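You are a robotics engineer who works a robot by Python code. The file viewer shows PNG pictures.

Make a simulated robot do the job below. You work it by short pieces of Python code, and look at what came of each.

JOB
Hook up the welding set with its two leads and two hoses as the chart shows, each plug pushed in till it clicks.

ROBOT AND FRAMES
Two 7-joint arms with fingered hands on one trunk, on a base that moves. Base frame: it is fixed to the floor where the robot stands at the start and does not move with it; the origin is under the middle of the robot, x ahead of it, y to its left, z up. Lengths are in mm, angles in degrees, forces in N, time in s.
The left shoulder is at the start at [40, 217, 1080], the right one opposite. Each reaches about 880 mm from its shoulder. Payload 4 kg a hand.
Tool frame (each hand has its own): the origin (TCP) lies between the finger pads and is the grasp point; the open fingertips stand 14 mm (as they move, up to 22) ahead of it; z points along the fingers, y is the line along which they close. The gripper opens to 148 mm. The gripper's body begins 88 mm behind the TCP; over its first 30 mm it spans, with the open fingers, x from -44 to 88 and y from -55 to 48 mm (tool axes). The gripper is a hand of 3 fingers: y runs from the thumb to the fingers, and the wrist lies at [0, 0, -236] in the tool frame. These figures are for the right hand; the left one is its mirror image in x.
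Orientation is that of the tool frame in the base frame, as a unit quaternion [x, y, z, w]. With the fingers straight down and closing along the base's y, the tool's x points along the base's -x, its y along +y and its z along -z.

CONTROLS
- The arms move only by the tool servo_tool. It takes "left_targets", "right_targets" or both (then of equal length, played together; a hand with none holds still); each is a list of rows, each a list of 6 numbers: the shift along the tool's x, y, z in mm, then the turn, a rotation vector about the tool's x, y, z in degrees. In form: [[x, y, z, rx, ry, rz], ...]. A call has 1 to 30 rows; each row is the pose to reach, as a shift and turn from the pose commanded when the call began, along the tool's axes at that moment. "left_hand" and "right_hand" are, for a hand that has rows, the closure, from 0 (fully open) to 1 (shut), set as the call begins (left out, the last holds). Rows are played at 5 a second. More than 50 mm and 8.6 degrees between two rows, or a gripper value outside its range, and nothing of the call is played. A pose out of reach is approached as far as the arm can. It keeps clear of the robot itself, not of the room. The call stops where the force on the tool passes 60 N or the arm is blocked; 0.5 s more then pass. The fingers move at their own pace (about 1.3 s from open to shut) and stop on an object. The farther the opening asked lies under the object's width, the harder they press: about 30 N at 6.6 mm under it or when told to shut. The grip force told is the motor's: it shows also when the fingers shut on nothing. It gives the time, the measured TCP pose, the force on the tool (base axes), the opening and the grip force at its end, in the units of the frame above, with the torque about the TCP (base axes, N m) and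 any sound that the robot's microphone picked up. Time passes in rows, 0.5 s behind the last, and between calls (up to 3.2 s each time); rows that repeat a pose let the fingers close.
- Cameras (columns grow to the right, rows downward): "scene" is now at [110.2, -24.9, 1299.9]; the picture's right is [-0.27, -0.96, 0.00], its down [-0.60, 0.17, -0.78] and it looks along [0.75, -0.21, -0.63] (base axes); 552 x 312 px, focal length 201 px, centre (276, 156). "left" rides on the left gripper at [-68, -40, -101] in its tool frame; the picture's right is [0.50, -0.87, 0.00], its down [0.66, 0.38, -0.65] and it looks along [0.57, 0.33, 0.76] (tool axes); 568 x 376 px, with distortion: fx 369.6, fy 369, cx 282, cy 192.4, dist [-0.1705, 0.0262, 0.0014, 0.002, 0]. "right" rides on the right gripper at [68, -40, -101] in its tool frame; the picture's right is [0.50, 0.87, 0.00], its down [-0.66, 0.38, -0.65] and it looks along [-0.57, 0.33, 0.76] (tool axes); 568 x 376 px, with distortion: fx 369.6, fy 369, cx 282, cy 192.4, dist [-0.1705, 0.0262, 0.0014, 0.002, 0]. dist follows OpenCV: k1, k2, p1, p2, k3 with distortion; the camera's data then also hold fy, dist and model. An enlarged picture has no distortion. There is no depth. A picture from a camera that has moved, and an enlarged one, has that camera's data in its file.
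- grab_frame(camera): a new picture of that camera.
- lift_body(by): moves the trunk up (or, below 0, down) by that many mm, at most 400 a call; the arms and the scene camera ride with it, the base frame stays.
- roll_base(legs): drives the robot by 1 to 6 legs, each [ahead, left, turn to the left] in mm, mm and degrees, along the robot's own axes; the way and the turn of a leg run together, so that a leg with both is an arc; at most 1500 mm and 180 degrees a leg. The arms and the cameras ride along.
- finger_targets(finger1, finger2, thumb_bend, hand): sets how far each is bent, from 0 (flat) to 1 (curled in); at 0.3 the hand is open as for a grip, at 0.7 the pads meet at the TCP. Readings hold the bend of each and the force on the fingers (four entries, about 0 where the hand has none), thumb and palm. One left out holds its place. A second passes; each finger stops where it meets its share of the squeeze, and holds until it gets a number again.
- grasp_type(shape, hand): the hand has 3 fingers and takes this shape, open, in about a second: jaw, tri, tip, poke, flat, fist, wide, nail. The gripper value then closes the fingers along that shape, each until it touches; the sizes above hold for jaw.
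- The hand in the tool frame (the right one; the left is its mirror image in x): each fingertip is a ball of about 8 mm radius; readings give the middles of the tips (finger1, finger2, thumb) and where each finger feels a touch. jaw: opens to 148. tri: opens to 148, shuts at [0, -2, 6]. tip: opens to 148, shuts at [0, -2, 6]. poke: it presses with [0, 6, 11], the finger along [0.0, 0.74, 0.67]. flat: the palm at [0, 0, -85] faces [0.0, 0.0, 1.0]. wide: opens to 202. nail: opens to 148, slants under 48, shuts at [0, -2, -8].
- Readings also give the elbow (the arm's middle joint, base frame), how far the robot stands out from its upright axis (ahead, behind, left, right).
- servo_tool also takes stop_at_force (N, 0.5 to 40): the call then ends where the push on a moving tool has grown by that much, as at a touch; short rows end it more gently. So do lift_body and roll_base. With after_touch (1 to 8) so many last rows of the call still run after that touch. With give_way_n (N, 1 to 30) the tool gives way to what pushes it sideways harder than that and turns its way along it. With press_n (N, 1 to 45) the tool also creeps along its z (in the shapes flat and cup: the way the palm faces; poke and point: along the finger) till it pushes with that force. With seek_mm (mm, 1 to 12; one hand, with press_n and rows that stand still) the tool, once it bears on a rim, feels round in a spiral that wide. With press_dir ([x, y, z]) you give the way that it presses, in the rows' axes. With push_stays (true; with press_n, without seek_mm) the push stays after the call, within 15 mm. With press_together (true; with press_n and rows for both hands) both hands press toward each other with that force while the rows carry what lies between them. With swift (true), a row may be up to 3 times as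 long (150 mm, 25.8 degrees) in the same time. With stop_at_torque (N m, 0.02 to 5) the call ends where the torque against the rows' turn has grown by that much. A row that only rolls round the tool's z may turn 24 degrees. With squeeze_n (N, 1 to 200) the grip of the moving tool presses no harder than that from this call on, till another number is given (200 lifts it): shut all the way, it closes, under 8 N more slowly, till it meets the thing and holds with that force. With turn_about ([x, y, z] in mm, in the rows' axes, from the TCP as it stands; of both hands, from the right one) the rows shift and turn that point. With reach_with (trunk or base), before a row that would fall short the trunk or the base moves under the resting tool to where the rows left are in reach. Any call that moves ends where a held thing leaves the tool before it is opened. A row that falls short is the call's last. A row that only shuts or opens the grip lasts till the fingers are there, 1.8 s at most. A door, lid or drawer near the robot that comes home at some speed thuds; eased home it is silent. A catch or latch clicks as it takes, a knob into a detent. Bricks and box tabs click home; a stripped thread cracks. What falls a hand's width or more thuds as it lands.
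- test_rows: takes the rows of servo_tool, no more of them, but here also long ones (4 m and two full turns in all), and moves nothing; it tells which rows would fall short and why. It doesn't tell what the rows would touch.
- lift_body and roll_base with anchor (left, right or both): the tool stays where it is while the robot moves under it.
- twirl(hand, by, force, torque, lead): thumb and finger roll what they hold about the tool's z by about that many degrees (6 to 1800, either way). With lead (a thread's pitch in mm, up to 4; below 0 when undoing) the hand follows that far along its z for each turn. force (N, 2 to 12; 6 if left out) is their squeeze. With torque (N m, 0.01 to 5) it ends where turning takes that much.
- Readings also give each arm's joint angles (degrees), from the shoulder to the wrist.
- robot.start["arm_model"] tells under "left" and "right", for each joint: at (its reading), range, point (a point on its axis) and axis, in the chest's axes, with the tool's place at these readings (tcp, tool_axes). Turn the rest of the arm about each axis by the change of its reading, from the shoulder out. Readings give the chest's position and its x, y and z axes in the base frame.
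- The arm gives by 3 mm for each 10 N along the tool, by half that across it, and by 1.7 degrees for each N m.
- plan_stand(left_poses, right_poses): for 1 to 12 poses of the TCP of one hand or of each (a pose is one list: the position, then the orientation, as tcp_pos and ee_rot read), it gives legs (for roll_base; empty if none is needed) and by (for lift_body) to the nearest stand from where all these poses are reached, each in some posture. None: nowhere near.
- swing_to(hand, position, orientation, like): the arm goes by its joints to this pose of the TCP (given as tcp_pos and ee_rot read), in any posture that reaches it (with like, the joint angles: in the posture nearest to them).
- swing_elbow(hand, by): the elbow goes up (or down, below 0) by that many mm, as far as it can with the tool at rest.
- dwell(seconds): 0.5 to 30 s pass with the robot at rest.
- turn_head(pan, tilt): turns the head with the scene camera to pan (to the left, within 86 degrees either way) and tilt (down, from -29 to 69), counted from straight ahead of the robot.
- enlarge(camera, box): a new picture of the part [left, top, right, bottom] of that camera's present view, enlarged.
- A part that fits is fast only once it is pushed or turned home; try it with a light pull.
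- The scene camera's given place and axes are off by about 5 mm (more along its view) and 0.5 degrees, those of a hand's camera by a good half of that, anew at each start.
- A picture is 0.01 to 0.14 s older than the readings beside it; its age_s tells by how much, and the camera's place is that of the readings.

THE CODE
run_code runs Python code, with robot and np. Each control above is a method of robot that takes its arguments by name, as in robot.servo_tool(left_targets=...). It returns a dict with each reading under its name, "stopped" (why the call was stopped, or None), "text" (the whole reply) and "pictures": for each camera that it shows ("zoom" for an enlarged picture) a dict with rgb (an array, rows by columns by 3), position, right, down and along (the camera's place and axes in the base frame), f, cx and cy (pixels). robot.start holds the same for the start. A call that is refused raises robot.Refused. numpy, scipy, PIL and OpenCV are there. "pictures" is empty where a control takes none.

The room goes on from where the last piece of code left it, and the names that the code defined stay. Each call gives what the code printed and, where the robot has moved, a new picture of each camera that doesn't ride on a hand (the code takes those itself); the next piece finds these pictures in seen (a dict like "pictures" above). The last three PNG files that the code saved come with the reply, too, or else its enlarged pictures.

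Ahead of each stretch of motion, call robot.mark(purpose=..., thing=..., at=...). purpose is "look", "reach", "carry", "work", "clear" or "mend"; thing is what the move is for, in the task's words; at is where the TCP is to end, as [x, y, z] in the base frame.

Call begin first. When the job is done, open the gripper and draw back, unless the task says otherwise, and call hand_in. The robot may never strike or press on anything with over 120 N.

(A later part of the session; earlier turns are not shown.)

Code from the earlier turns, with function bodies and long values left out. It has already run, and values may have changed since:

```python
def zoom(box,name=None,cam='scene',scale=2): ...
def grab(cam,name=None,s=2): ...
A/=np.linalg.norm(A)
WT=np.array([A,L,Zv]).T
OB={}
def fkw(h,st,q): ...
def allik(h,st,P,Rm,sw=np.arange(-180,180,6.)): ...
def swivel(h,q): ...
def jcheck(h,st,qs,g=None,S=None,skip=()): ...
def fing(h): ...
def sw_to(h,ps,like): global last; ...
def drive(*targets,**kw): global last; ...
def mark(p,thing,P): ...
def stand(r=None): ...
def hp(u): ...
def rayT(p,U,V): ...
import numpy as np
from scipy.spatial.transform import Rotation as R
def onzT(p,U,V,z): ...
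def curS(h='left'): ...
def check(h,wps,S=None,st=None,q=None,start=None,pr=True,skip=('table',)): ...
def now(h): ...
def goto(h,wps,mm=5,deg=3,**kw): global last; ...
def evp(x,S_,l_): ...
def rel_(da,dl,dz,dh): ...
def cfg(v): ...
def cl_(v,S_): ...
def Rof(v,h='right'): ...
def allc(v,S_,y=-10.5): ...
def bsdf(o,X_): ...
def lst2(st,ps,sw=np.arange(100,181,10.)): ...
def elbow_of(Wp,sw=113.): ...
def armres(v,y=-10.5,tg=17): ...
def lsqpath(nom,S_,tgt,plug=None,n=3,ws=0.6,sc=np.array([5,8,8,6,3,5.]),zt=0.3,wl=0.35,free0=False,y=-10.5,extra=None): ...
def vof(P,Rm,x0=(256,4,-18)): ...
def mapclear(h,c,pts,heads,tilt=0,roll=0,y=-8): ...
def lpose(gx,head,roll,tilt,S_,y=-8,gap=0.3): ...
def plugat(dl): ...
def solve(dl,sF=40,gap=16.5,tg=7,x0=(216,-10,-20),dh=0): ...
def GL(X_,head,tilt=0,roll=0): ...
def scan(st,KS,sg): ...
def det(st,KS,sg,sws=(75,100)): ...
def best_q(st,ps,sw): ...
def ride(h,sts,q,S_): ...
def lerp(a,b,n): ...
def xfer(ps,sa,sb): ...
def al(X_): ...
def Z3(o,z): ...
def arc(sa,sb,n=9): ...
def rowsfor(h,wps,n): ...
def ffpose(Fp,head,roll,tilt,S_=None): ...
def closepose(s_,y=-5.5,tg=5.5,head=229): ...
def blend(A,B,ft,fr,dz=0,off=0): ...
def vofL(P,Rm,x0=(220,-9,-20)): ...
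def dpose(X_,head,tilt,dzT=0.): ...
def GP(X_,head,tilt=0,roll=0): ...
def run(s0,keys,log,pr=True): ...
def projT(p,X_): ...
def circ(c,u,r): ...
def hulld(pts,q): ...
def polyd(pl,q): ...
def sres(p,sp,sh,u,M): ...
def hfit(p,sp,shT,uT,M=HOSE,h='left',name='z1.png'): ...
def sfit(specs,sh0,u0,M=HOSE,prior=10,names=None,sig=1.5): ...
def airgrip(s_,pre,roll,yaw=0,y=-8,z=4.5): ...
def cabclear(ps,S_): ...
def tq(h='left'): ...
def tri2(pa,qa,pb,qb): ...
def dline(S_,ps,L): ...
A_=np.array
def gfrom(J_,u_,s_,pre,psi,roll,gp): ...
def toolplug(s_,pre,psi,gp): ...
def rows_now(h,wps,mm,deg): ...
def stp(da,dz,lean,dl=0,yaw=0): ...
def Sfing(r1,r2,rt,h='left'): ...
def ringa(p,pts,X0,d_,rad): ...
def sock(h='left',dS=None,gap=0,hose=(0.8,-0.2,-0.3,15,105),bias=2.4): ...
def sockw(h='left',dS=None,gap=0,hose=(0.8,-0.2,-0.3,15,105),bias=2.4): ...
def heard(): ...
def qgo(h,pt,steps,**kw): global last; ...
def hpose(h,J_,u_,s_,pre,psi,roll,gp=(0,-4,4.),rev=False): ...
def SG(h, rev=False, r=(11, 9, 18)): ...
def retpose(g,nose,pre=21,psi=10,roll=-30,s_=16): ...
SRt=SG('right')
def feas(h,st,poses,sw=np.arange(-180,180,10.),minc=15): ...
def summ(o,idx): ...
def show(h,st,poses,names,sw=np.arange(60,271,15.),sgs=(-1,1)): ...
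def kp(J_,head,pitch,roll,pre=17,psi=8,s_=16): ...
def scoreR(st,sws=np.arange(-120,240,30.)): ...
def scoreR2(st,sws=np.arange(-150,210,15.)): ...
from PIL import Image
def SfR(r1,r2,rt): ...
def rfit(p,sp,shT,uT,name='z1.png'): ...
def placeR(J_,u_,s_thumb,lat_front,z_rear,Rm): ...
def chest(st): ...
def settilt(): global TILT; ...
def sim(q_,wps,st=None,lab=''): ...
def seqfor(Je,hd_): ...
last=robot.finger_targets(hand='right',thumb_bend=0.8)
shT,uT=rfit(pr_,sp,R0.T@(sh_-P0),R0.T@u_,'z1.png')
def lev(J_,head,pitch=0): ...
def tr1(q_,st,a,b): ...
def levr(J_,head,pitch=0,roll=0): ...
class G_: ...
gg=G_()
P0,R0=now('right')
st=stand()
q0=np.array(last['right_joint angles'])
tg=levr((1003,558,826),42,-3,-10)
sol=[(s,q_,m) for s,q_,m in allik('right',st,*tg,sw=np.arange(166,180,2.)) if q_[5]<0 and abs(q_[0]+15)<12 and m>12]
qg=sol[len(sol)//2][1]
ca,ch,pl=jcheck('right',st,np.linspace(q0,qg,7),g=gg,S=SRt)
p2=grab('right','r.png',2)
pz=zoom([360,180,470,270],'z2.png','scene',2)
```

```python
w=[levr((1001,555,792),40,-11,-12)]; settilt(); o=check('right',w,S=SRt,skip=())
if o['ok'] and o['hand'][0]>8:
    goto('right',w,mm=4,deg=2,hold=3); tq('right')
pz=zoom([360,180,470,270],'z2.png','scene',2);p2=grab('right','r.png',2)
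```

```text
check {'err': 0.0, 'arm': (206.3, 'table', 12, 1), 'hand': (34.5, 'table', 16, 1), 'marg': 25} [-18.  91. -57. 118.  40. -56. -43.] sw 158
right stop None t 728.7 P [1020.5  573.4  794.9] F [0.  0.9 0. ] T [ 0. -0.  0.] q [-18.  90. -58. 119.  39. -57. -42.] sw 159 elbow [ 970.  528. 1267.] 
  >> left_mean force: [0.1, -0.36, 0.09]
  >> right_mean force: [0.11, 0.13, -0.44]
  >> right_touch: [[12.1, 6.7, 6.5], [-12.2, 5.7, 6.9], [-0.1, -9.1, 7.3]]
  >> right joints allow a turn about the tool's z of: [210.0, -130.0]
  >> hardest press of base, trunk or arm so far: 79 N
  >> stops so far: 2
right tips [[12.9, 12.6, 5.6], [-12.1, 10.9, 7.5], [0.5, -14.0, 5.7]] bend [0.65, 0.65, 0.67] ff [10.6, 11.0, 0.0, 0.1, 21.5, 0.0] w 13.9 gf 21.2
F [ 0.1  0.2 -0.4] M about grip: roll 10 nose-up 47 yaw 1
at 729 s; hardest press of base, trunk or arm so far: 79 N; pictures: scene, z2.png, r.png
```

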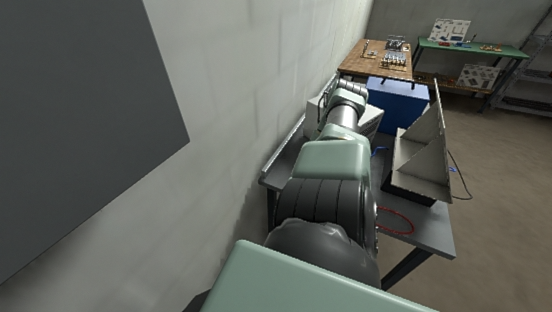

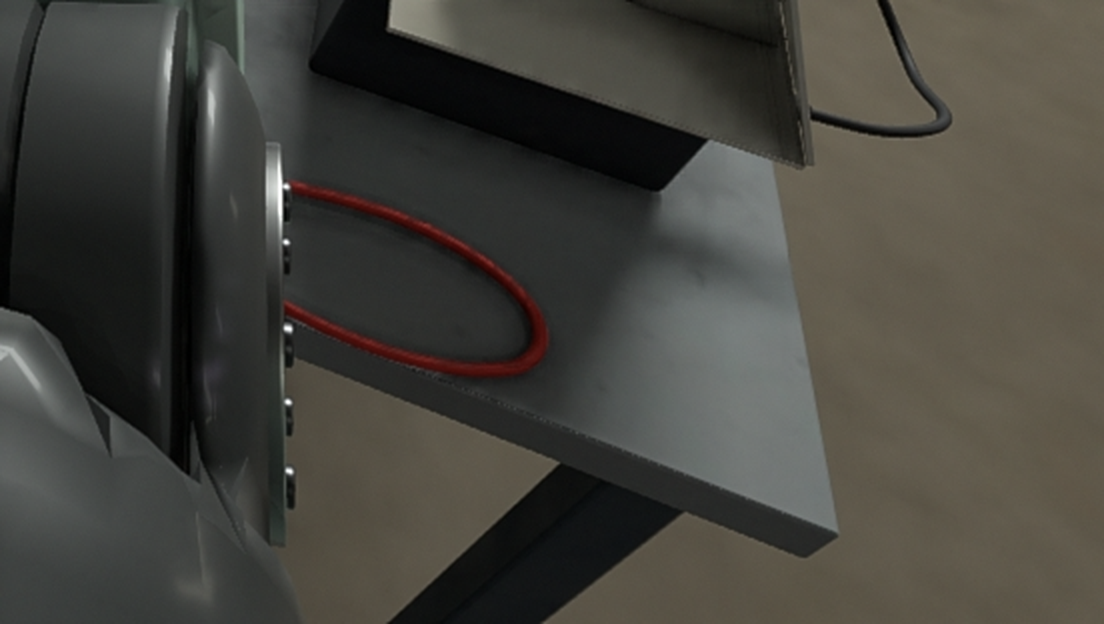

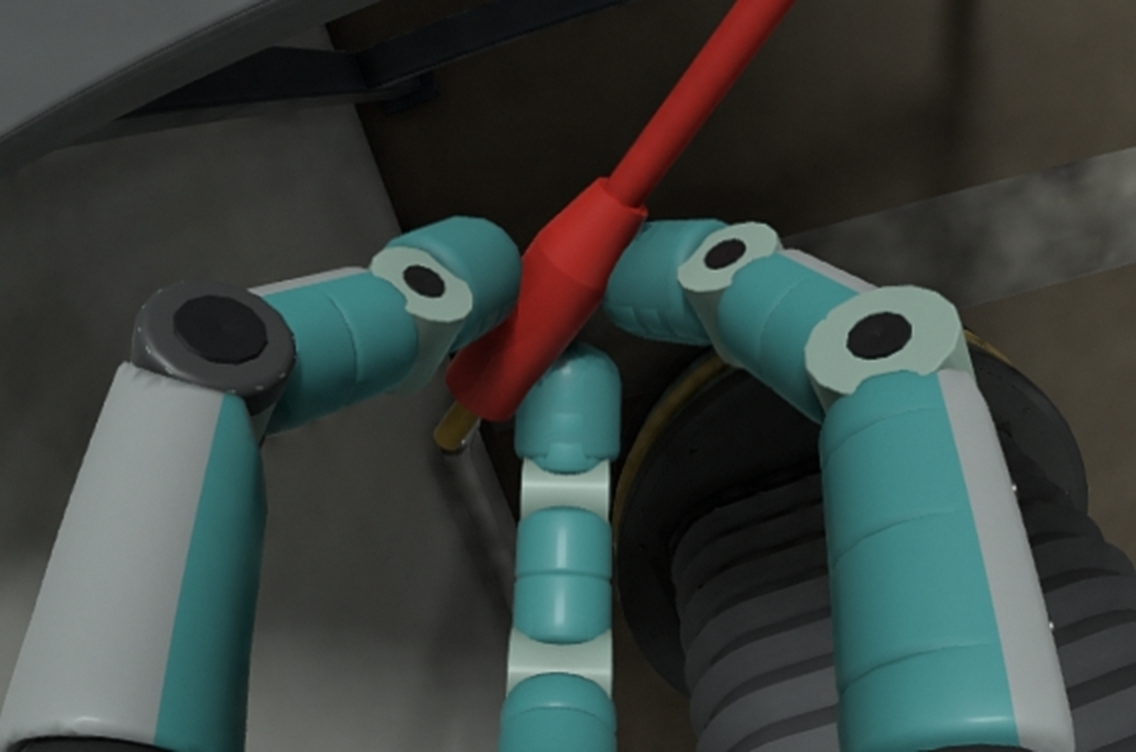

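```python
last=robot.dwell(seconds=2.5); print(al(last['right_mean force']).round(2),al(last['left_mean force']).round(2),last['right_torque'],last['left_torque']); tq('right')
```

```text
[ 0.2 -0.1 -0.5] [-0.   0.3  0.2] [0.04, -0.04, 0.0] [0.03, 0.01, 0.05]
F [ 0.2 -0.  -0.5] M about grip: roll 20 nose-up 51 yaw 3
at 731 s; hardest press of base, trunk or arm so far: 79 N; pictures: scene
```

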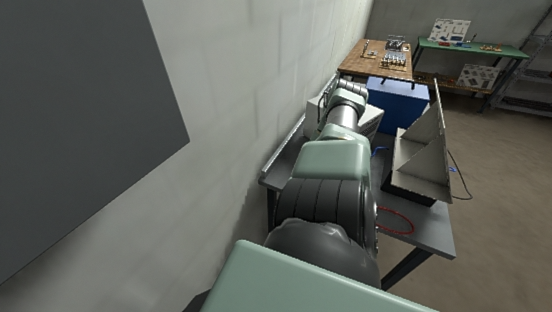

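```python
mark('reach','red hose plug (leaned grip)',now('right')[0])
last=robot.finger_targets(hand='right',thumb_bend=0.53); fing('right'); print(heard())
pz=zoom([360,180,470,270],'z2.png','scene',2);p2=grab('right','r.png',2); pr_=zoom([198,60,368,250],'z.png','right',2)
```

```text
right tips [[13.0, 7.0, 6.5], [-7.4, -7.9, -0.1], [-0.1, -39.2, 6.7]] bend [0.66, 0.73, 0.53] ff [0.0, 0.0, 0.0, 0.0, 0.0, 0.0] w 33.7 gf 0.1
[]
at 734 s; hardest press of base, trunk or arm so far: 79 N; pictures: scene, z2.png, r.png, z.png
```

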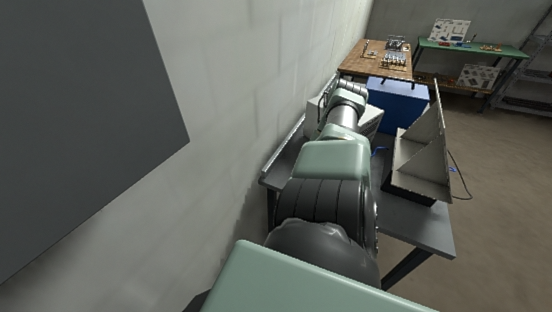

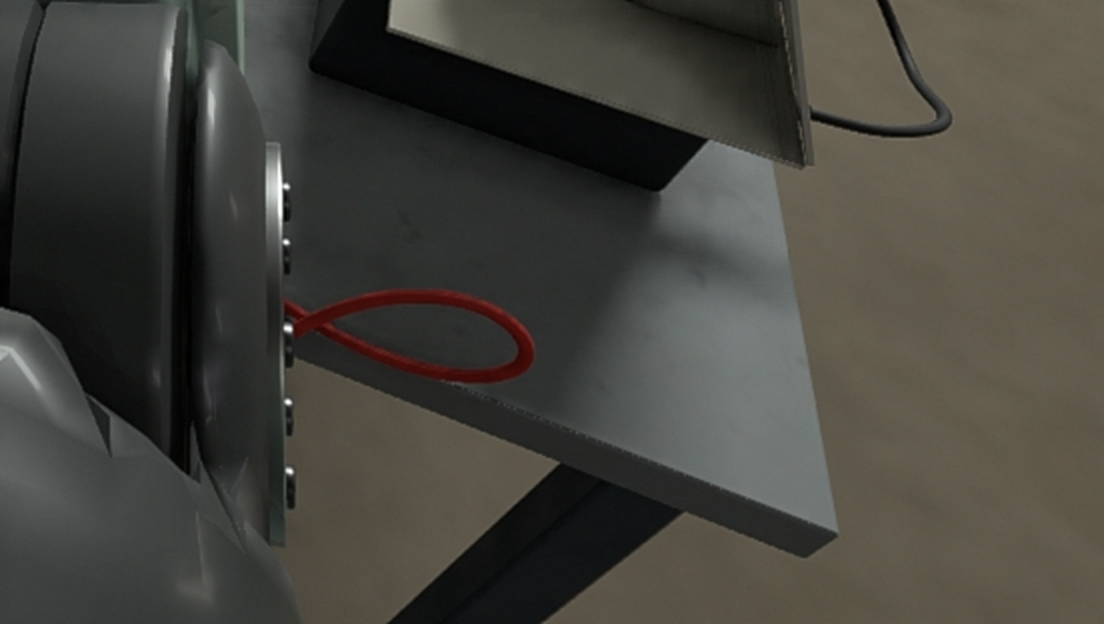

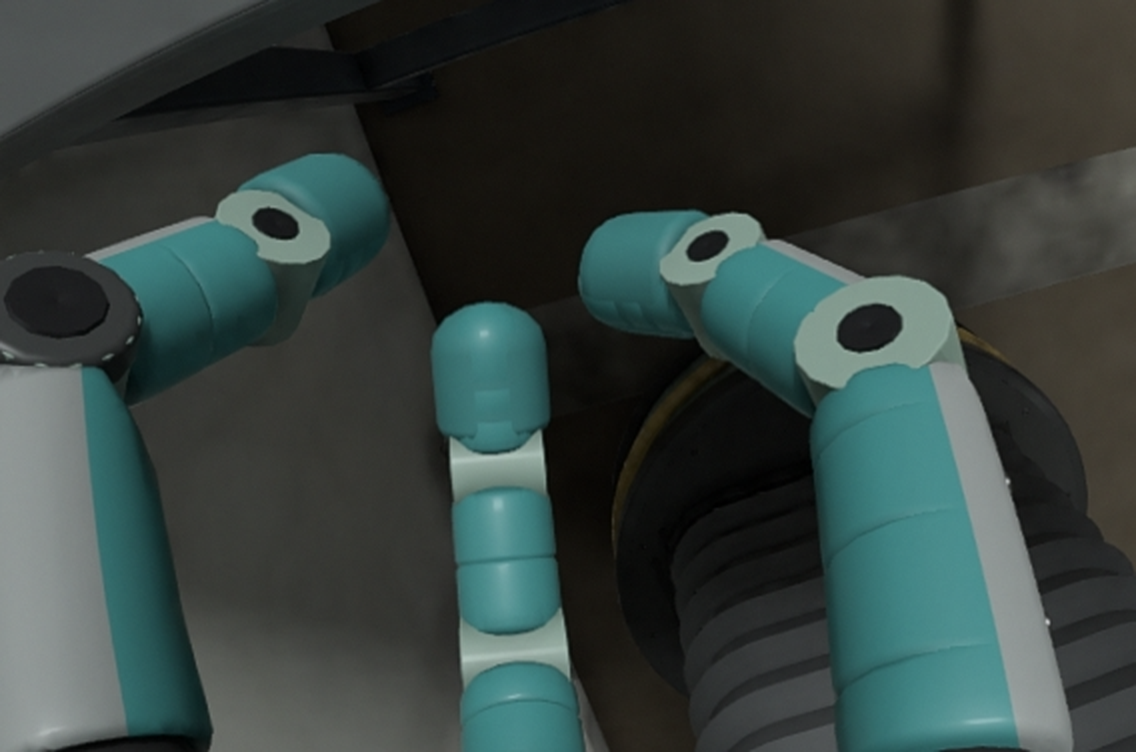

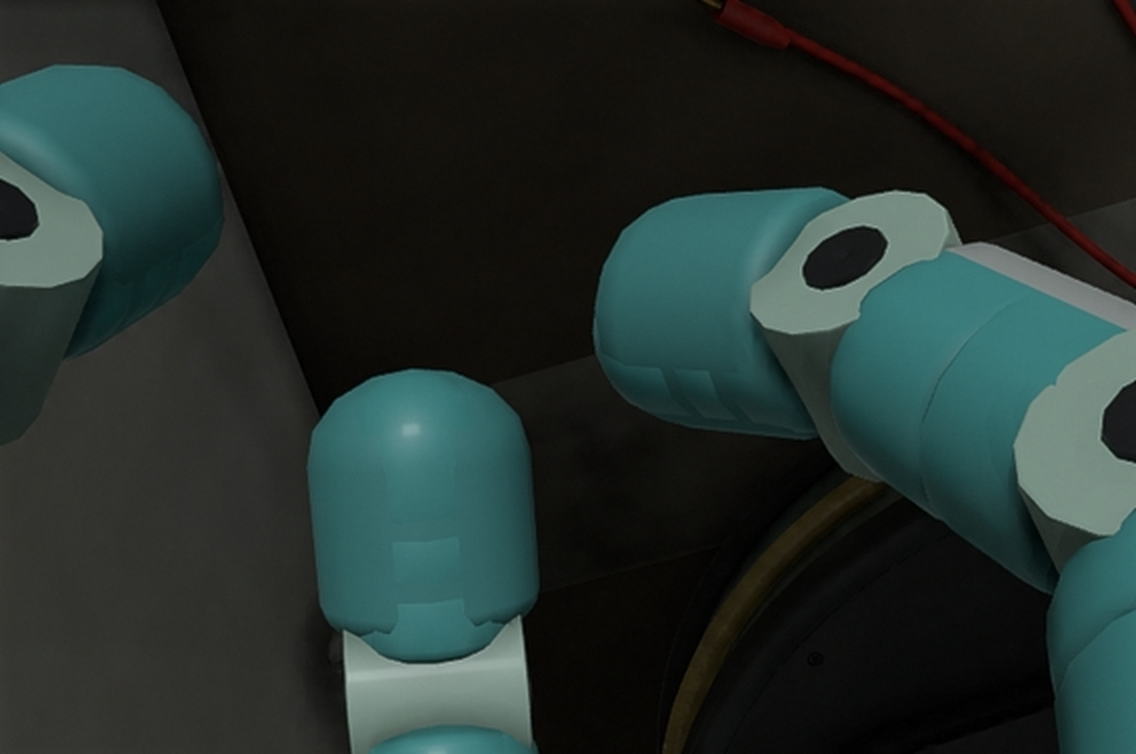

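```python
pz=zoom([330,150,510,312],'z2.png','scene',2);p2=grab('right','r.png',2); pr_=zoom([200,0,568,240],'z.png','right',2)
r_=robot.grab_frame(camera='right'); print(r_['text'][:600])
```

```text
taken
at 734 s; hardest press of base, trunk or arm so far: 79 N; pictures: z2.png, r.png, z.png
```

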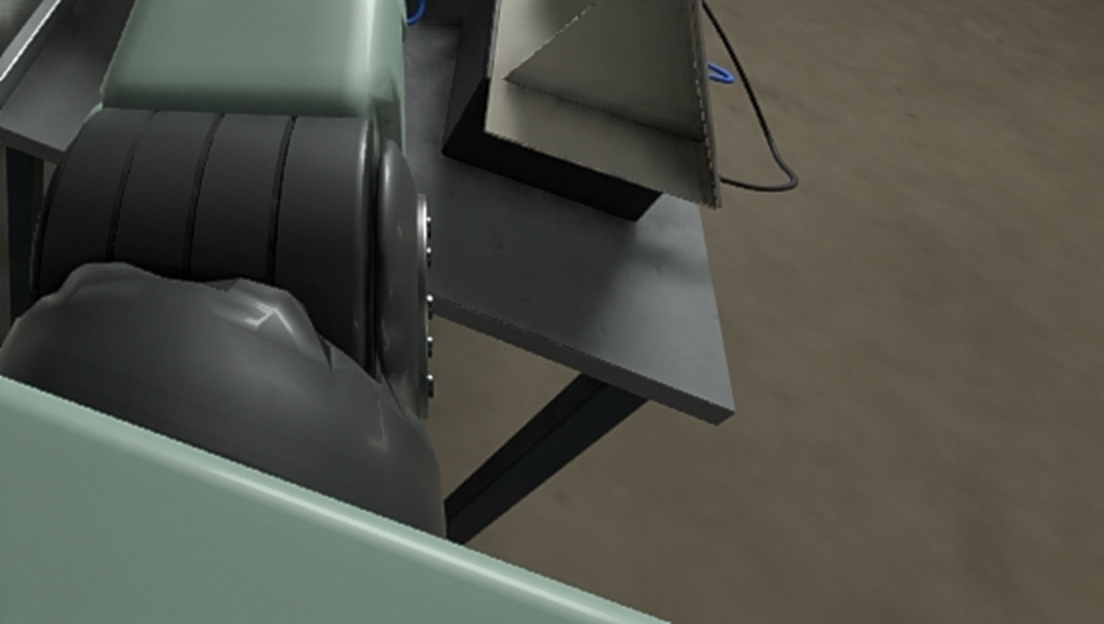

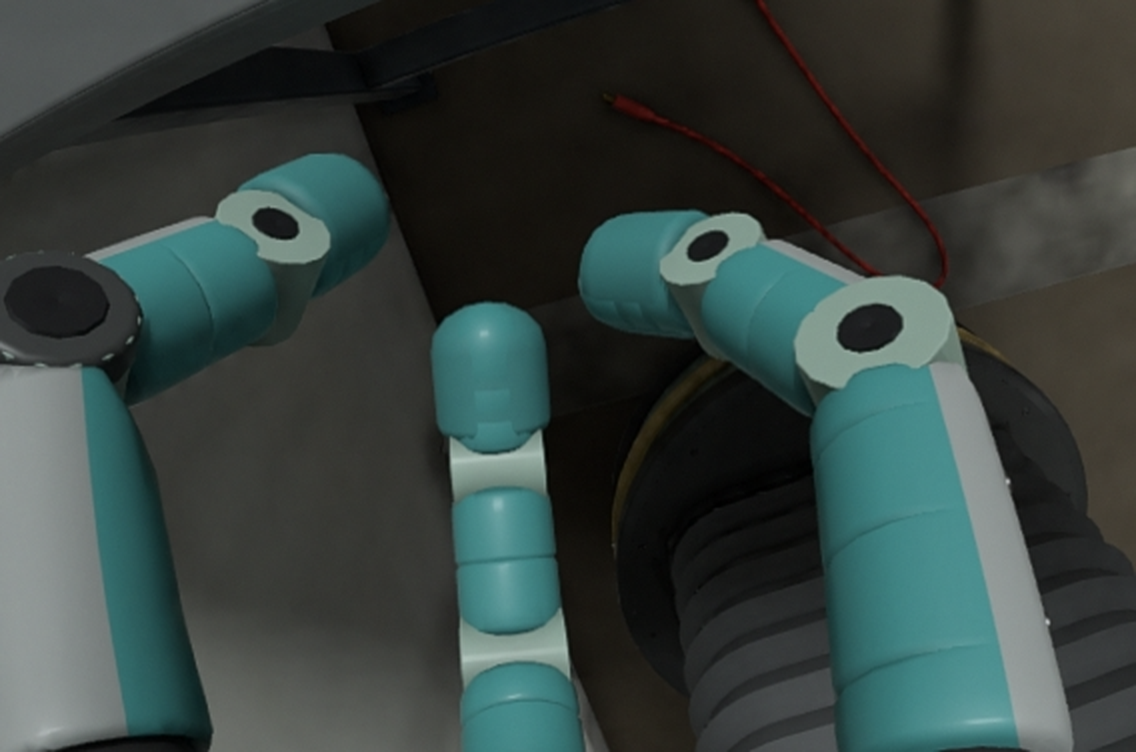

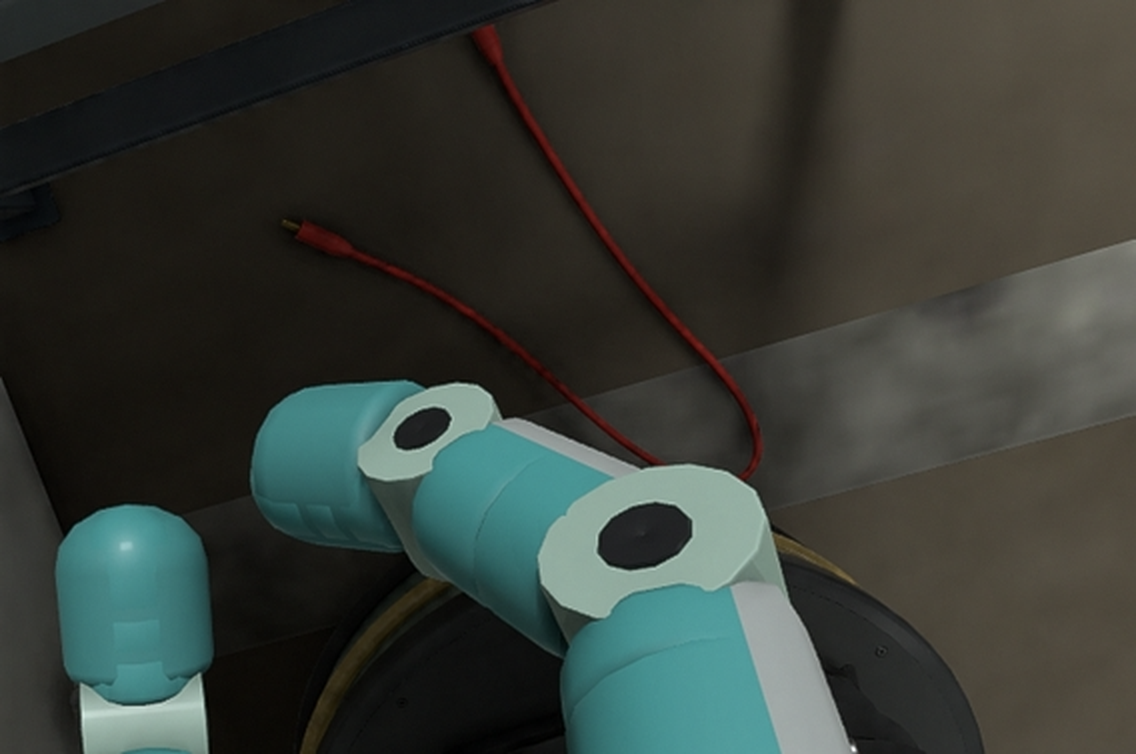

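```python
pF=pr_
A1=[(283,223),(300,231),(350,250),(400,273),(450,300),(500,335),(550,377),(600,422),(655,462)]
A2=[(480,28),(498,68),(530,120),(580,200),(620,258),(670,315),(720,370),(750,415),(758,455),(748,475)]
for L in (A1,A2):
    print([onzT(pF,U,V,8 if i<3-(L is A2) else 4).round(0)[:2].tolist() for i,(U,V) in enumerate(L)])
print(stand(), last['trunk travel left (down, up)'], last['chest position'], last['robot x, y, heading'], al([*last['robot x, y, heading'][:2],0]))
am=robot.start['arm_model']['right']
for k,v in am.items(): print(k,v)
print('foot',onzT(pF,20,215,0))
pz=zoom([250,20,370,100],'z.png','right',2); pz2=zoom([330,0,430,66],'z2.png','right',2)
```

```text
[[1003.0, 554.0], [991.0, 565.0], [954.0, 593.0], [917.0, 625.0], [880.0, 660.0], [844.0, 702.0], [808.0, 752.0], [771.0, 806.0], [729.0, 859.0]]
[[813.0, 462.0], [804.0, 494.0], [786.0, 539.0], [757.0, 612.0], [732.0, 669.0], [698.0, 729.0], [662.0, 790.0], [641.0, 839.0], [638.0, 879.0], [649.0, 896.0]]
(np.float64(866.9720743609967), np.float64(1107.6500199844374), np.float64(6.206060997216504), np.float64(1294.8)) [-463.0, 42.0] [1183.0, 766.1, 1294.8] [1173.5, 760.6, -12.7] [ 863.7 1099.8    0. ]
at [-12.83, 146.46, 42.96, 87.54, -81.52, 130.32, 76.94]
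range [[-66.0, 170.0], [-23.0, 147.0], [-147.0, 147.0], [2.0, 144.0], [-164.0, 164.0], [-164.0, 164.0], [-172.0, 172.0]]
point [[36.0, -145.6, 1.1], [36.0, -215.8, 1.1], [55.9, -276.3, 90.3], [126.4, -400.3, 304.6], [202.3, -369.3, 350.2], [354.0, -266.5, 395.9], [354.5, -266.5, 340.9]]
axis [[0.0, -1.0, 0.0007], [-0.9759, 0.0002, 0.2184], [0.182, -0.552, 0.8138], [-0.5768, 0.6103, 0.543], [0.8035, 0.544, 0.242], [0.2017, 0.8432, -0.4983], [0.0086, 0.0002, -1.0]]
slides [False, False, False, False, False, False, False]
tcp [356.0, -266.5, 160.3]
tool_axes [[-1.0, 0.002, -0.0086], [0.002, 1.0, 0.0002], [0.0086, 0.0002, -1.0]]
foot [1222.9  479.1    0. ]
at 734 s; hardest press of base, trunk or arm so far: 79 N; pictures: z.png, z2.png
```

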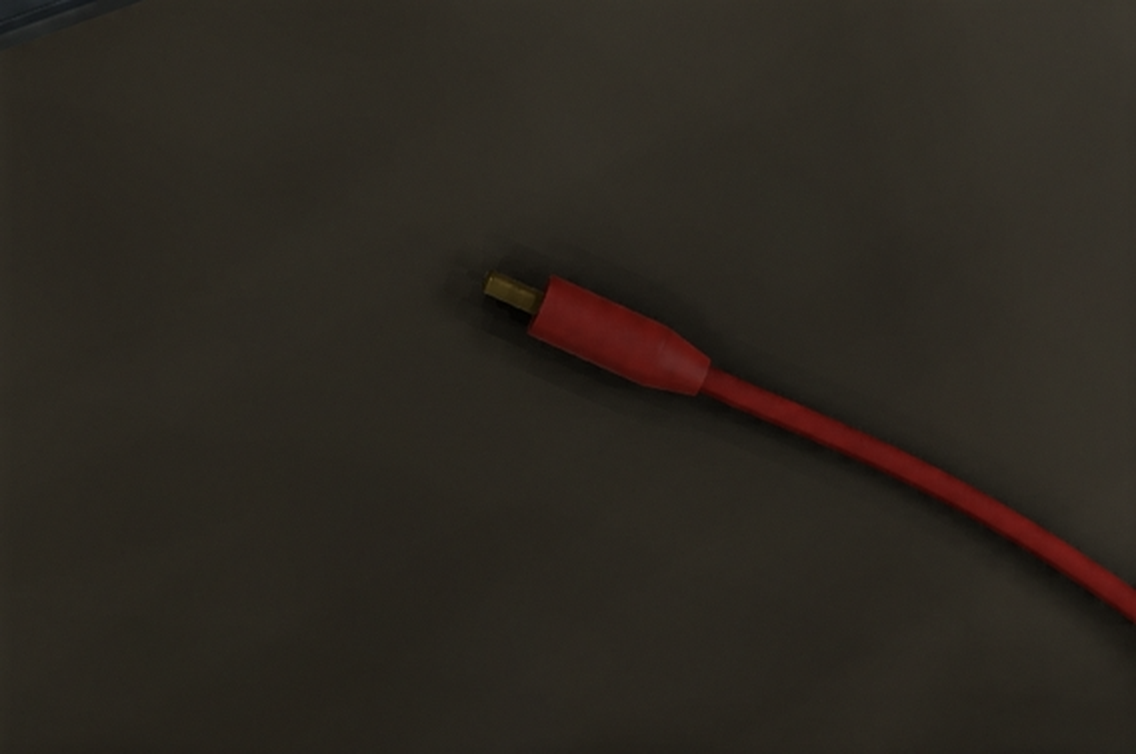

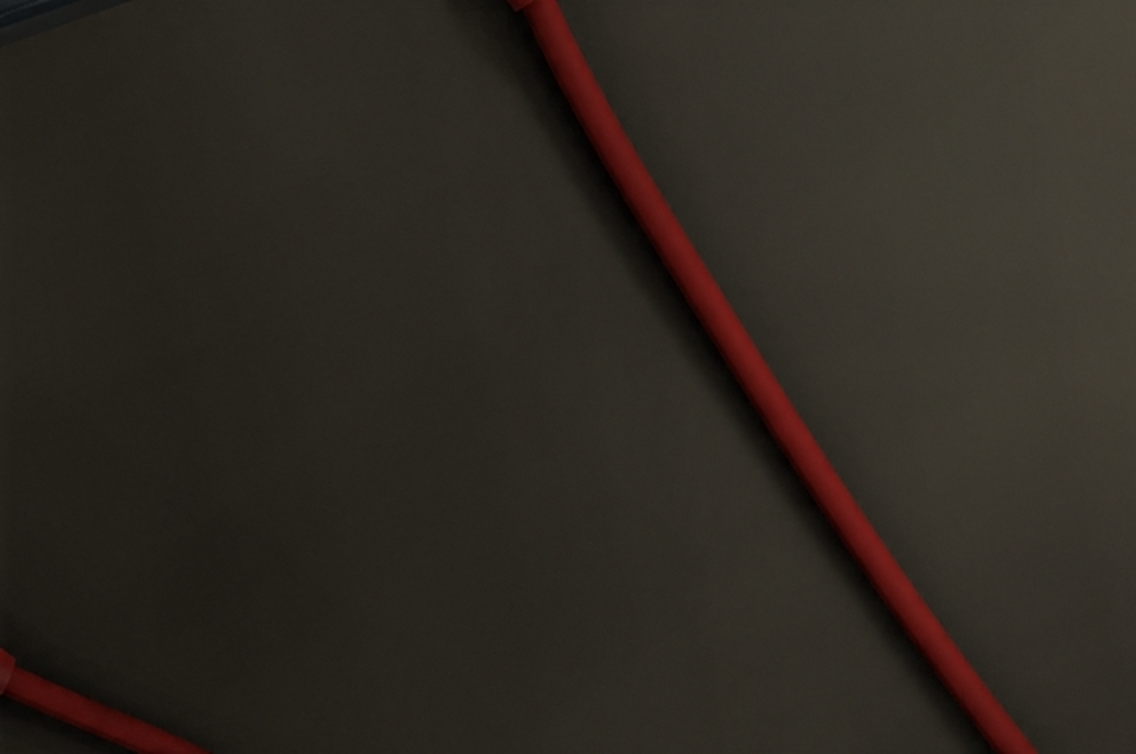

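```python
pB=zoom([120,0,330,139],'z.png','right',2)
im=Image.fromarray(np.clip((pB['rgb']/255.)**0.5*300,0,255).astype('uint8')).resize((1136,752),Image.LANCZOS); im.save('z.png')
for l_ in (460,480,500):
    for nm,pts in (('low',[(0,195),(280,97),(555,0)]),('up',[(0,127),(375,0)])):
        out=[]
        for U,V in pts:
            o_,dv=rayT(pF,U,V); out.append((o_+dv*(l_-o_[1])/dv[1]).round(0).tolist())
        print(l_,nm,out)
# base rim: height at which the rim's outline is a circle of 276 about the base
bb=al([*last['robot x, y, heading'][:2],0])
for z_ in (0,30,60,100,150,200):
    print(z_,[round(np.linalg.norm((onzT(pF,U,V,z_)-bb)[:2])) for U,V in [(770,520),(850,555),(930,625),(980,750),(400,565),(330,640),(297,740)]])
ps=kp((954,593,8),-38,0,0,0,0,22)
def wpose(ps): return [*map(float,WT@ps[0]),*map(float,R.from_matrix(WT@ps[1]).as_quat())]
r_=robot.plan_stand(right_poses=[wpose(ps)]); print({k:v for k,v in r_.items() if k!='pictures'})
```

```text
460 low [[1230.0, 460.0, 15.0], [979.0, 460.0, -1.0], [748.0, 460.0, -10.0]]
460 up [[1127.0, 460.0, 366.0], [927.0, 460.0, 331.0]]
480 low [[1169.0, 480.0, 252.0], [984.0, 480.0, 240.0], [814.0, 480.0, 234.0]]
480 up [[1093.0, 480.0, 510.0], [946.0, 480.0, 485.0]]
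500 low [[1108.0, 500.0, 489.0], [989.0, 500.0, 481.0], [880.0, 500.0, 477.0]]
500 up [[1060.0, 500.0, 655.0], [965.0, 500.0, 639.0]]
0 [277, 315, 370, 445, 237, 252, 274]
30 [275, 307, 354, 419, 248, 259, 273]
60 [274, 300, 339, 395, 259, 266, 272]
100 [275, 292, 320, 363, 273, 276, 274]
150 [279, 286, 301, 326, 291, 289, 279]
200 [285, 285, 286, 293, 309, 304, 287]
{'stopped': None, 'text': 'legs: None\nby: None', 'legs': None, 'by': None}
at 734 s; hardest press of base, trunk or arm so far: 79 N; pictures: scene, z.png
```

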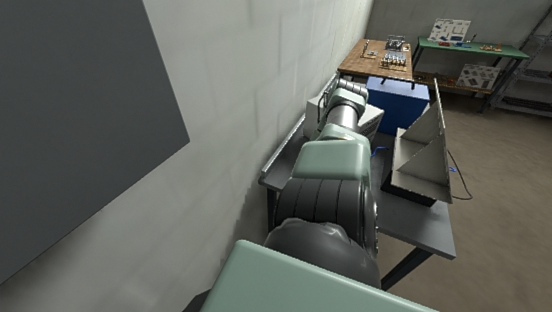

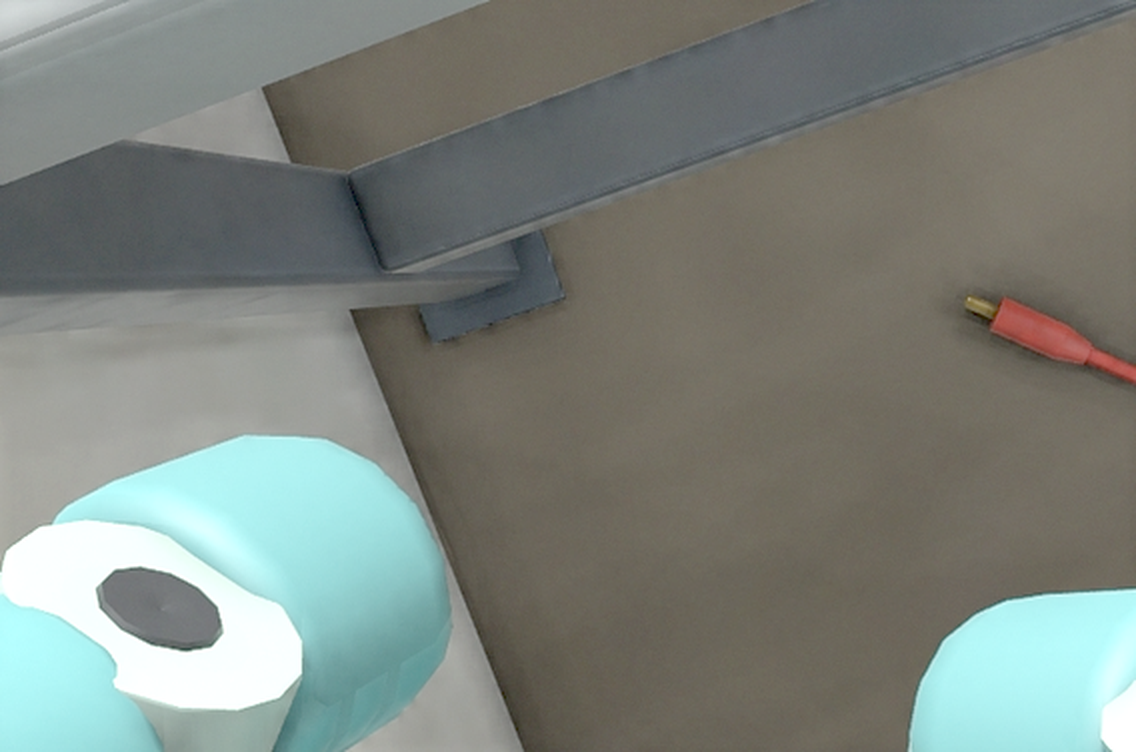

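```python
print('leg corner',onzT(pB,520,272,6).round(0),'plate',onzT(pB,565,297,3).round(0),onzT(pB,435,342,3).round(0),'wall',onzT(pB,352,310,0).round(0),onzT(pB,522,750,0).round(0))
lc=onzT(pB,520,272,6)
for U,V in [(388,270),(352,175),(422,272)]:
    o_,dv=rayT(pB,U,V); print((o_+dv*(lc[0]-o_[0])/dv[0]).round(0))
def ask(ps,h='right'):
    r_=robot.plan_stand(**{h+'_poses':[wpose(ps)]}); return r_['legs'],r_['by']
for z_ in (8,20,40,70,100,150,200):
    print(z_,ask(kp((954,593,z_),-38,0,0,0,0,22)))
for pre,roll in ((10,0),(20,0),(0,-10),(0,-20),(15,-15),(30,0),(0,-35)):
    print(pre,roll,ask(kp((954,593,8),-38,0,roll,pre,0,22)))
```

```text
leg corner [1205.  477.    6.] plate [1189.  494.    3.] [1258.  494.    3.] wall [1292.  468.    0.] [1295.  698.    0.]
[1205.  475.  214.]
[1205.  441.  213.]
[1205.  476.  171.]
8 (None, None)
20 (None, None)
40 (None, None)
70 ([[0.0, -150.0, 0.0]], -400.0)
100 ([[0.0, -150.0, 0.0]], -400.0)
150 ([[0.0, -150.0, 0.0]], -400.0)
200 ([[0.0, -75.0, 0.0]], -400.0)
10 0 (None, None)
20 0 (None, None)
0 -10 (None, None)
0 -20 (None, None)
15 -15 (None, None)
30 0 (None, None)
0 -35 (None, None)
at 734 s; hardest press of base, trunk or arm so far: 79 N; pictures: scene
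```

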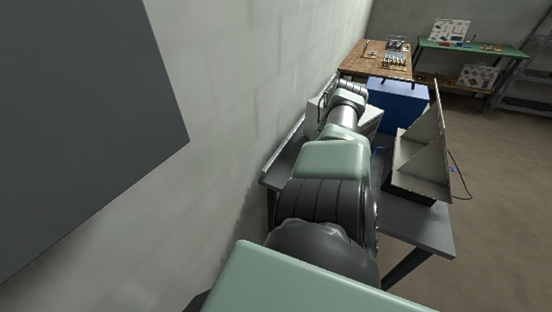

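```python
TILT=np.eye(3)
zlo=1294.8-463
for st in [(950,1045,6,zlo),(950,1020,6,zlo),(950,990,6,zlo),(940,1000,0,zlo),(880,950,6,zlo),(950,1020,-8,zlo)]:
    for pre,roll in ((0,0),(4,-4)):
        ps=kp((954,593,8),-38,0,roll,pre,0,22)
        sol=allik('right',st,*ps,sw=np.arange(-180,180,15.))
        sol=[s for s in sol if s[2]>3]
        print(st,pre,roll,len(sol),[(int(s),q_.round(0).astype(int).tolist(),int(m)) for s,q_,m in sorted(sol,key=lambda x:-x[2])[:2]])
settilt()
# reach with the elbow straight
q_=np.array([0,0,0,2,0,0,0.]); P_,R_=fkw('right',(0,0,0,0),q_); print(P_,R_)
for j4 in (2,10,20,30):
    q_[3]=j4; P_,R_=fkw('right',(0,0,0,0),q_); print(j4,np.linalg.norm(P_-236*R_[:,2]-A_([40,-215.8,1.1])))
```

```text
(950, 1045, 6, 831.8) 0 0 29 [(-180, [-11, 34, -72, 28, -2, 9, 27], 26), (-165, [-7, 35, -89, 28, 39, 10, -1], 26)]
(950, 1045, 6, 831.8) 4 -4 33 [(-180, [-12, 35, -70, 36, -21, -5, 51], 33), (-165, [-7, 36, -87, 36, -47, -9, 93], 33)]
(950, 1020, 6, 831.8) 0 0 33 [(-180, [-12, 36, -71, 37, -3, 0, 32], 35), (-165, [-7, 37, -88, 37, -84, -6, 129], 35)]
(950, 1020, 6, 831.8) 4 -4 30 [(-180, [-13, 36, -68, 42, -7, -12, 40], 40), (-165, [-8, 37, -86, 42, -23, -14, 71], 40)]
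(950, 990, 6, 831.8) 0 0 33 [(-180, [-13, 36, -69, 45, 2, -7, 29], 42), (-165, [-7, 37, -86, 45, -32, -10, 78], 42)]
(950, 990, 6, 831.8) 4 -4 25 [(-180, [-15, 35, -66, 48, -3, -18, 36], 45), (-165, [-8, 36, -84, 48, -12, -20, 60], 45)]
(940, 1000, 0, 831.8) 0 0 32 [(-180, [-2, 38, -88, 44, 2, -7, 38], 42), (105, [-21, 22, -6, 44, 52, -31, -71], 42)]
(940, 1000, 0, 831.8) 4 -4 23 [(-180, [-2, 37, -86, 48, 1, -18, 43], 45), (135, [-19, 30, -35, 48, 28, -23, -24], 45)]
(880, 950, 6, 831.8) 0 0 29 [(-180, [4, 37, -97, 51, 4, -16, 53], 49), (135, [-15, 32, -44, 51, 37, -24, -18], 49)]
(880, 950, 6, 831.8) 4 -4 20 [(150, [-10, 34, -62, 54, 17, -28, 18], 51), (165, [-3, 36, -79, 54, 13, -27, 36], 51)]
(950, 1020, -8, 831.8) 0 0 32 [(-180, [9, 37, -105, 40, 1, -3, 42], 38), (75, [-14, 18, 9, 40, 47, -40, -86], 38)]
(950, 1020, -8, 831.8) 4 -4 27 [(-180, [8, 37, -104, 45, 2, -15, 46], 42), (90, [-17, 21, -5, 45, 36, -32, -66], 42)]
[  56.3 -221.1 -877.3] [[ 0.  1.  0.]
 [ 1. -0. -0.]
 [-0.  0. -1.]]
2 642.6092453562441
10 644.4838066317062
20 642.4913477066194
30 635.6982161226564
at 734 s; hardest press of base, trunk or arm so far: 79 N; pictures: none, as the robot has not moved
```

```python
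print(OB['table'])
I3=np.eye(3)
OB['bar']=('b',A_([873.,458,192]),I3,A_([335.,19,23]))
OB['legB']=('b',A_([1224.,458,385]),I3,A_([21.,21,385]))
OB['legF']=('b',A_([522.,458,385]),I3,A_([21.,21,385]))
OB['wall']=('b',A_([1343.,0,1500]),OB['wall'][2],OB['wall'][3])
JF=A_([954.,593,8]); hF=-38
settilt(); s0=stand(); q0=np.array(last['right_joint angles'])
s1=(s0[0]+94,s0[1]-60,9.0,s0[3]); s2=s1[:3]+(s0[3]-461,)
hov=kp(JF+[0,45,95],hF,0,0,0,0,22); fin=kp(JF,hF,0,0,0,0,22)
for s,q_,m in allik('right',s2,*hov,sw=np.arange(90,200,15.)):
    if m>10 and abs(q_[4])<90:
        ca,ch,pl=jcheck('right',s0,np.linspace(q0,q_,12),S=SRt)
        rd=ride('right',[s0,s1,s1[:3]+(s0[3]-150,),s1[:3]+(s0[3]-300,),s2],q_,SRt)
        print(s,q_.round(0),int(m),'swing',ca[:2],ch[:2],'ride',[(x[0],x[1][0]) for x in rd])
        sim(q_,[kp(JF+[0,0,30],hF,0,0,0,0,22),fin],s2)
print(ride('left',[s0,s1,s2],np.array(last['left_joint angles']),curS('left')))
```

```text
('b', array([ 873.5, -187.5,  786. ]), array([[0., 1., 0.],
       [1., 0., 0.],
       [0., 0., 1.]]), array([697.5, 381.5,  16. ]))
90.0 [-40.   5.  33.  78.  48. -58. -74.] 26 swing (115.1, 'table') (35.0, 'table') ride [((127.5, 'table'), 127.5), ((67.7, 'table'), 67.8), ((112.6, 'table'), 115.4), ((196.4, 'table'), 129.7), ((147.4, 'bar'), 98.9)]

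    [-28, 14, 31, 45, 58, -42, -96] m27 e0 c72 j6min41
    [-16, 18, 33, 18, 71, -31, -124] m16 e0 c60 j6min31
105.0 [-44.  12.  21.  78.  48. -51. -64.] 22 swing (121.1, 'table') (35.0, 'table') ride [((127.5, 'table'), 127.5), ((67.7, 'table'), 67.8), ((105.1, 'table'), 115.4), ((151.9, 'table'), 129.7), ((147.4, 'bar'), 98.9)]

    [-30, 19, 16, 45, 64, -35, -90] m24 e0 c72 j6min35
    [-17, 20, 20, 17, 82, -29, -124] m15 e0 c60 j6min28
120.0 [-46.  20.   9.  78.  47. -44. -53.] 20 swing (123.9, 'table') (35.0, 'table') ride [((127.5, 'table'), 127.5), ((67.7, 'table'), 67.7), ((91.1, 'table'), 115.3), ((107.6, 'table'), 129.7), ((147.4, 'bar'), 98.9)]

    [-31, 25, -1, 45, 70, -27, -83] m22 e0 c72 j6min27
    [-18, 21, 6, 18, 94, -26, -124] m16 e0 c60 j6min25
135.0 [-46.  28.  -3.  78.  43. -36. -40.] 19 swing (124.0, 'table') (35.0, 'table') ride [((127.4, 'table'), 127.5), ((67.7, 'table'), 67.7), ((62.8, 'table'), 115.3), ((66.6, 'table'), 129.7), ((146.0, 'table'), 98.9)]

    [-29, 33, -26, 45, 78, -15, -74] m21 e0 c72 j6min15
    [-18, 23, -8, 18, 109, -23, -125] m16 e0 c60 j6min15
150.0 [-45.  36. -17.  78.  35. -30. -22.] 21 swing (120.8, 'table') (35.0, 'table') ride [((127.4, 'table'), 127.4), ((67.7, 'table'), 67.7), ((39.0, 'table'), 115.3), ((31.8, 'table'), 129.7), ((113.4, 'table'), 98.8)]

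    [-21, 40, -58, 45, 63, -1, -40] m23 e0 c73 j6min1
    [-7, 29, -108, 18, 56, 21, -2] m16 e0 c60 j6min6
165.0 [-40.  44. -32.  78.  22. -26.   1.] 25 swing (115.0, 'table') (33.4, 'table') ride [((125.7, 'table'), 127.4), ((67.6, 'table'), 67.6), ((21.2, 'table'), 115.2), ((5.2, 'table'), 129.6), ((90.5, 'table'), 98.8)]

    [-20, 40, -60, 45, 33, 0, -8] m28 e0 c72 j6min0
    [-10, 30, -89, 17, 32, 18, 6] m15 e0 c60 j6min3
180.0 [-32.  50. -51.  78.   5. -24.  29.] 33 swing (110.0, 'table') (27.7, 'table') ride [((122.7, 'table'), 127.4), ((66.1, 'table'), 67.6), ((9.8, 'table'), 115.2), ((-12.0, 'table'), 129.6), ((78.5, 'table'), 98.8)]

    [-20, 41, -60, 45, 3, 0, 22] m35 e0 c72 j6min0
    [-13, 29, -67, 18, -1, 17, 19] m16 e0 c60 j6min3
180.0 [148. 130. 129.  78.   5. -24.  29.] 16 swing (-2.7, 'wall') (-86.1, 'wall') ride [((122.7, 'table'), 127.4), ((66.2, 'table'), 67.6), ((9.8, 'table'), 115.2), ((-11.9, 'table'), 129.7), ((78.6, 'table'), 98.8)]

    [160, 139, 120, 45, 3, 0, 22] m8 e0 c72 j6min0
    [167, 144, 105, 33, 42, 7, -10] m3 e11 c64 j6min3
195.0 [-21.  54. -72.  78. -10. -26.  59.] 45 swing (107.9, 'table') (19.3, 'table') ride [((121.2, 'table'), 127.4), ((64.9, 'table'), 67.6), ((4.5, 'table'), 115.2), ((-18.6, 'table'), 129.6), ((77.2, 'table'), 98.8)]

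    [-20, 41, -61, 45, -28, 0, 54] m43 e0 c72 j6min0
    [-15, 28, -44, 18, -36, 17, 34] m16 e0 c60 j6min3
195.0 [159. 126. 108.  78. -10. -26.  59.] 10 swing (-0.2, 'wall') (-87.0, 'wall') ride [((121.2, 'table'), 127.4), ((65.0, 'table'), 67.6), ((4.6, 'table'), 115.2), ((-18.6, 'table'), 129.7), ((77.2, 'table'), 98.8)]

    [160, 139, 119, 45, -28, 0, 54] m8 e0 c72 j6min0
    [167, 144, 104, 33, 43, 7, -11] m3 e10 c64 j6min3
[((158.7, 'cab'), (126.9, 'cab'), [991.0, 1717.0, 935.0]), ((95.2, 'cab'), (62.1, 'cab'), [1055.0, 1662.0, 935.0]), ((122.2, 'cab'), (129.4, 'cab'), [1055.0, 1662.0, 474.0])]
at 734 s; hardest press of base, trunk or arm so far: 79 N; pictures: none, as the robot has not moved
```

```python
s1=(s0[0]+98,s0[1]-70,8.5,s0[3]); s2=s1[:3]+(s0[3]-461,)
sol=[x for x in allik('right',s2,*hov,sw=np.array([112.])) if x[2]>10 and abs(x[1][4])<90]; qh=sol[0][1]; print(qh.round(0))
ca,ch,pl=jcheck('right',s0,np.linspace(q0,qh,12),S=SRt); print(ca,ch); print(ride('right',[s0,s1,s1[:3]+(s0[3]-150,),s1[:3]+(s0[3]-300,),s2],qh,SRt))
sim(qh,[kp(JF+[0,0,30],hF,0,0,0,0,22),fin],s2)
mark('mend','red hose (fallen to the floor)',fin[0])
if ca[0]>30 and ch[0]>25:
    sw_to('right',fkw('right',s0,qh),qh)
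    if not last['stopped']:
        bb=al([*last['robot x, y, heading'][:2],0])
        drive((bb[0]+45,bb[1]-8,7.0),(bb[0]+98,bb[1]-70,8.5))
        print(last['stopped'],al([*last['robot x, y, heading'][:2],0]))
p2=grab('right','r.png',2); pl_=grab('left','l.png',2)
```

```text
[-45.  14.  16.  79.  46. -48. -59.]
(132.1, 'table', 12, 10) (35.0, 'table', 16, 0)
[((137.6, 'table'), (137.6, 'table'), [859.0, 698.0, 568.0]), ((67.7, 'table'), (67.7, 'table'), [974.0, 628.0, 568.0]), ((101.6, 'table'), (115.4, 'table'), [974.0, 628.0, 418.0]), ((130.1, 'table'), (129.7, 'bar'), [974.0, 628.0, 268.0]), ((147.4, 'bar'), (98.9, 'bar'), [974.0, 628.0, 107.0])]

    [-32, 21, 8, 48, 63, -32, -84] m22 e0 c72 j6min31
    [-21, 20, 10, 25, 81, -27, -113] m23 e0 c60 j6min26
right stop None t 737.8 P [859.  697.4 568.4] F [-0.4 -0.1  0. ] T [ 0.  0. -0.] q [-46.  16.  13.  80.  45. -46. -55.] sw 116 elbow [ 709.  758. 1028.] err [-0.4 -0.1  0.4] 0.28
  >> hardest press of base, trunk or arm so far: 79 N
  >> stops so far: 2
Traceback (most recent call last):
  File "code624", line 10, in <module>
    drive((bb[0]+45,bb[1]-8,7.0),(bb[0]+98,bb[1]-70,8.5))
    ~~~~~^^^^^^^^^^^^^^^^^^^^^^^^^^^^^^^^^^^^^^^^^^^^^^^^
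  File "code8", line 5, in xy
    def xy(a,l,z=0): return a*A+l*L+z*Zv
                                ~^~
TypeError: can't multiply sequence by non-int of type 'numpy.float64'
at 738 s; hardest press of base, trunk or arm so far: 79 N; pictures: scene
```

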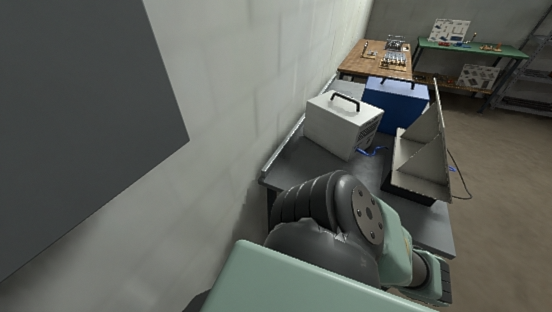

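```python
L=WT[:,1].copy(); print(A,WT[:,0],L)
p2=grab('right','r.png',2); pl_=grab('left','l.png',2)
im_=Image.fromarray(np.clip((p2['rgb']/255.)**0.6*300,0,255).astype('uint8')).resize((1136,752),Image.LANCZOS); im_.save('r.png')
```

```text
[ 0.9 -0.3  0. ] [ 0.9 -0.3  0. ] [0.3 0.9 0. ]
at 738 s; hardest press of base, trunk or arm so far: 79 N; pictures: l.png, r.png
```

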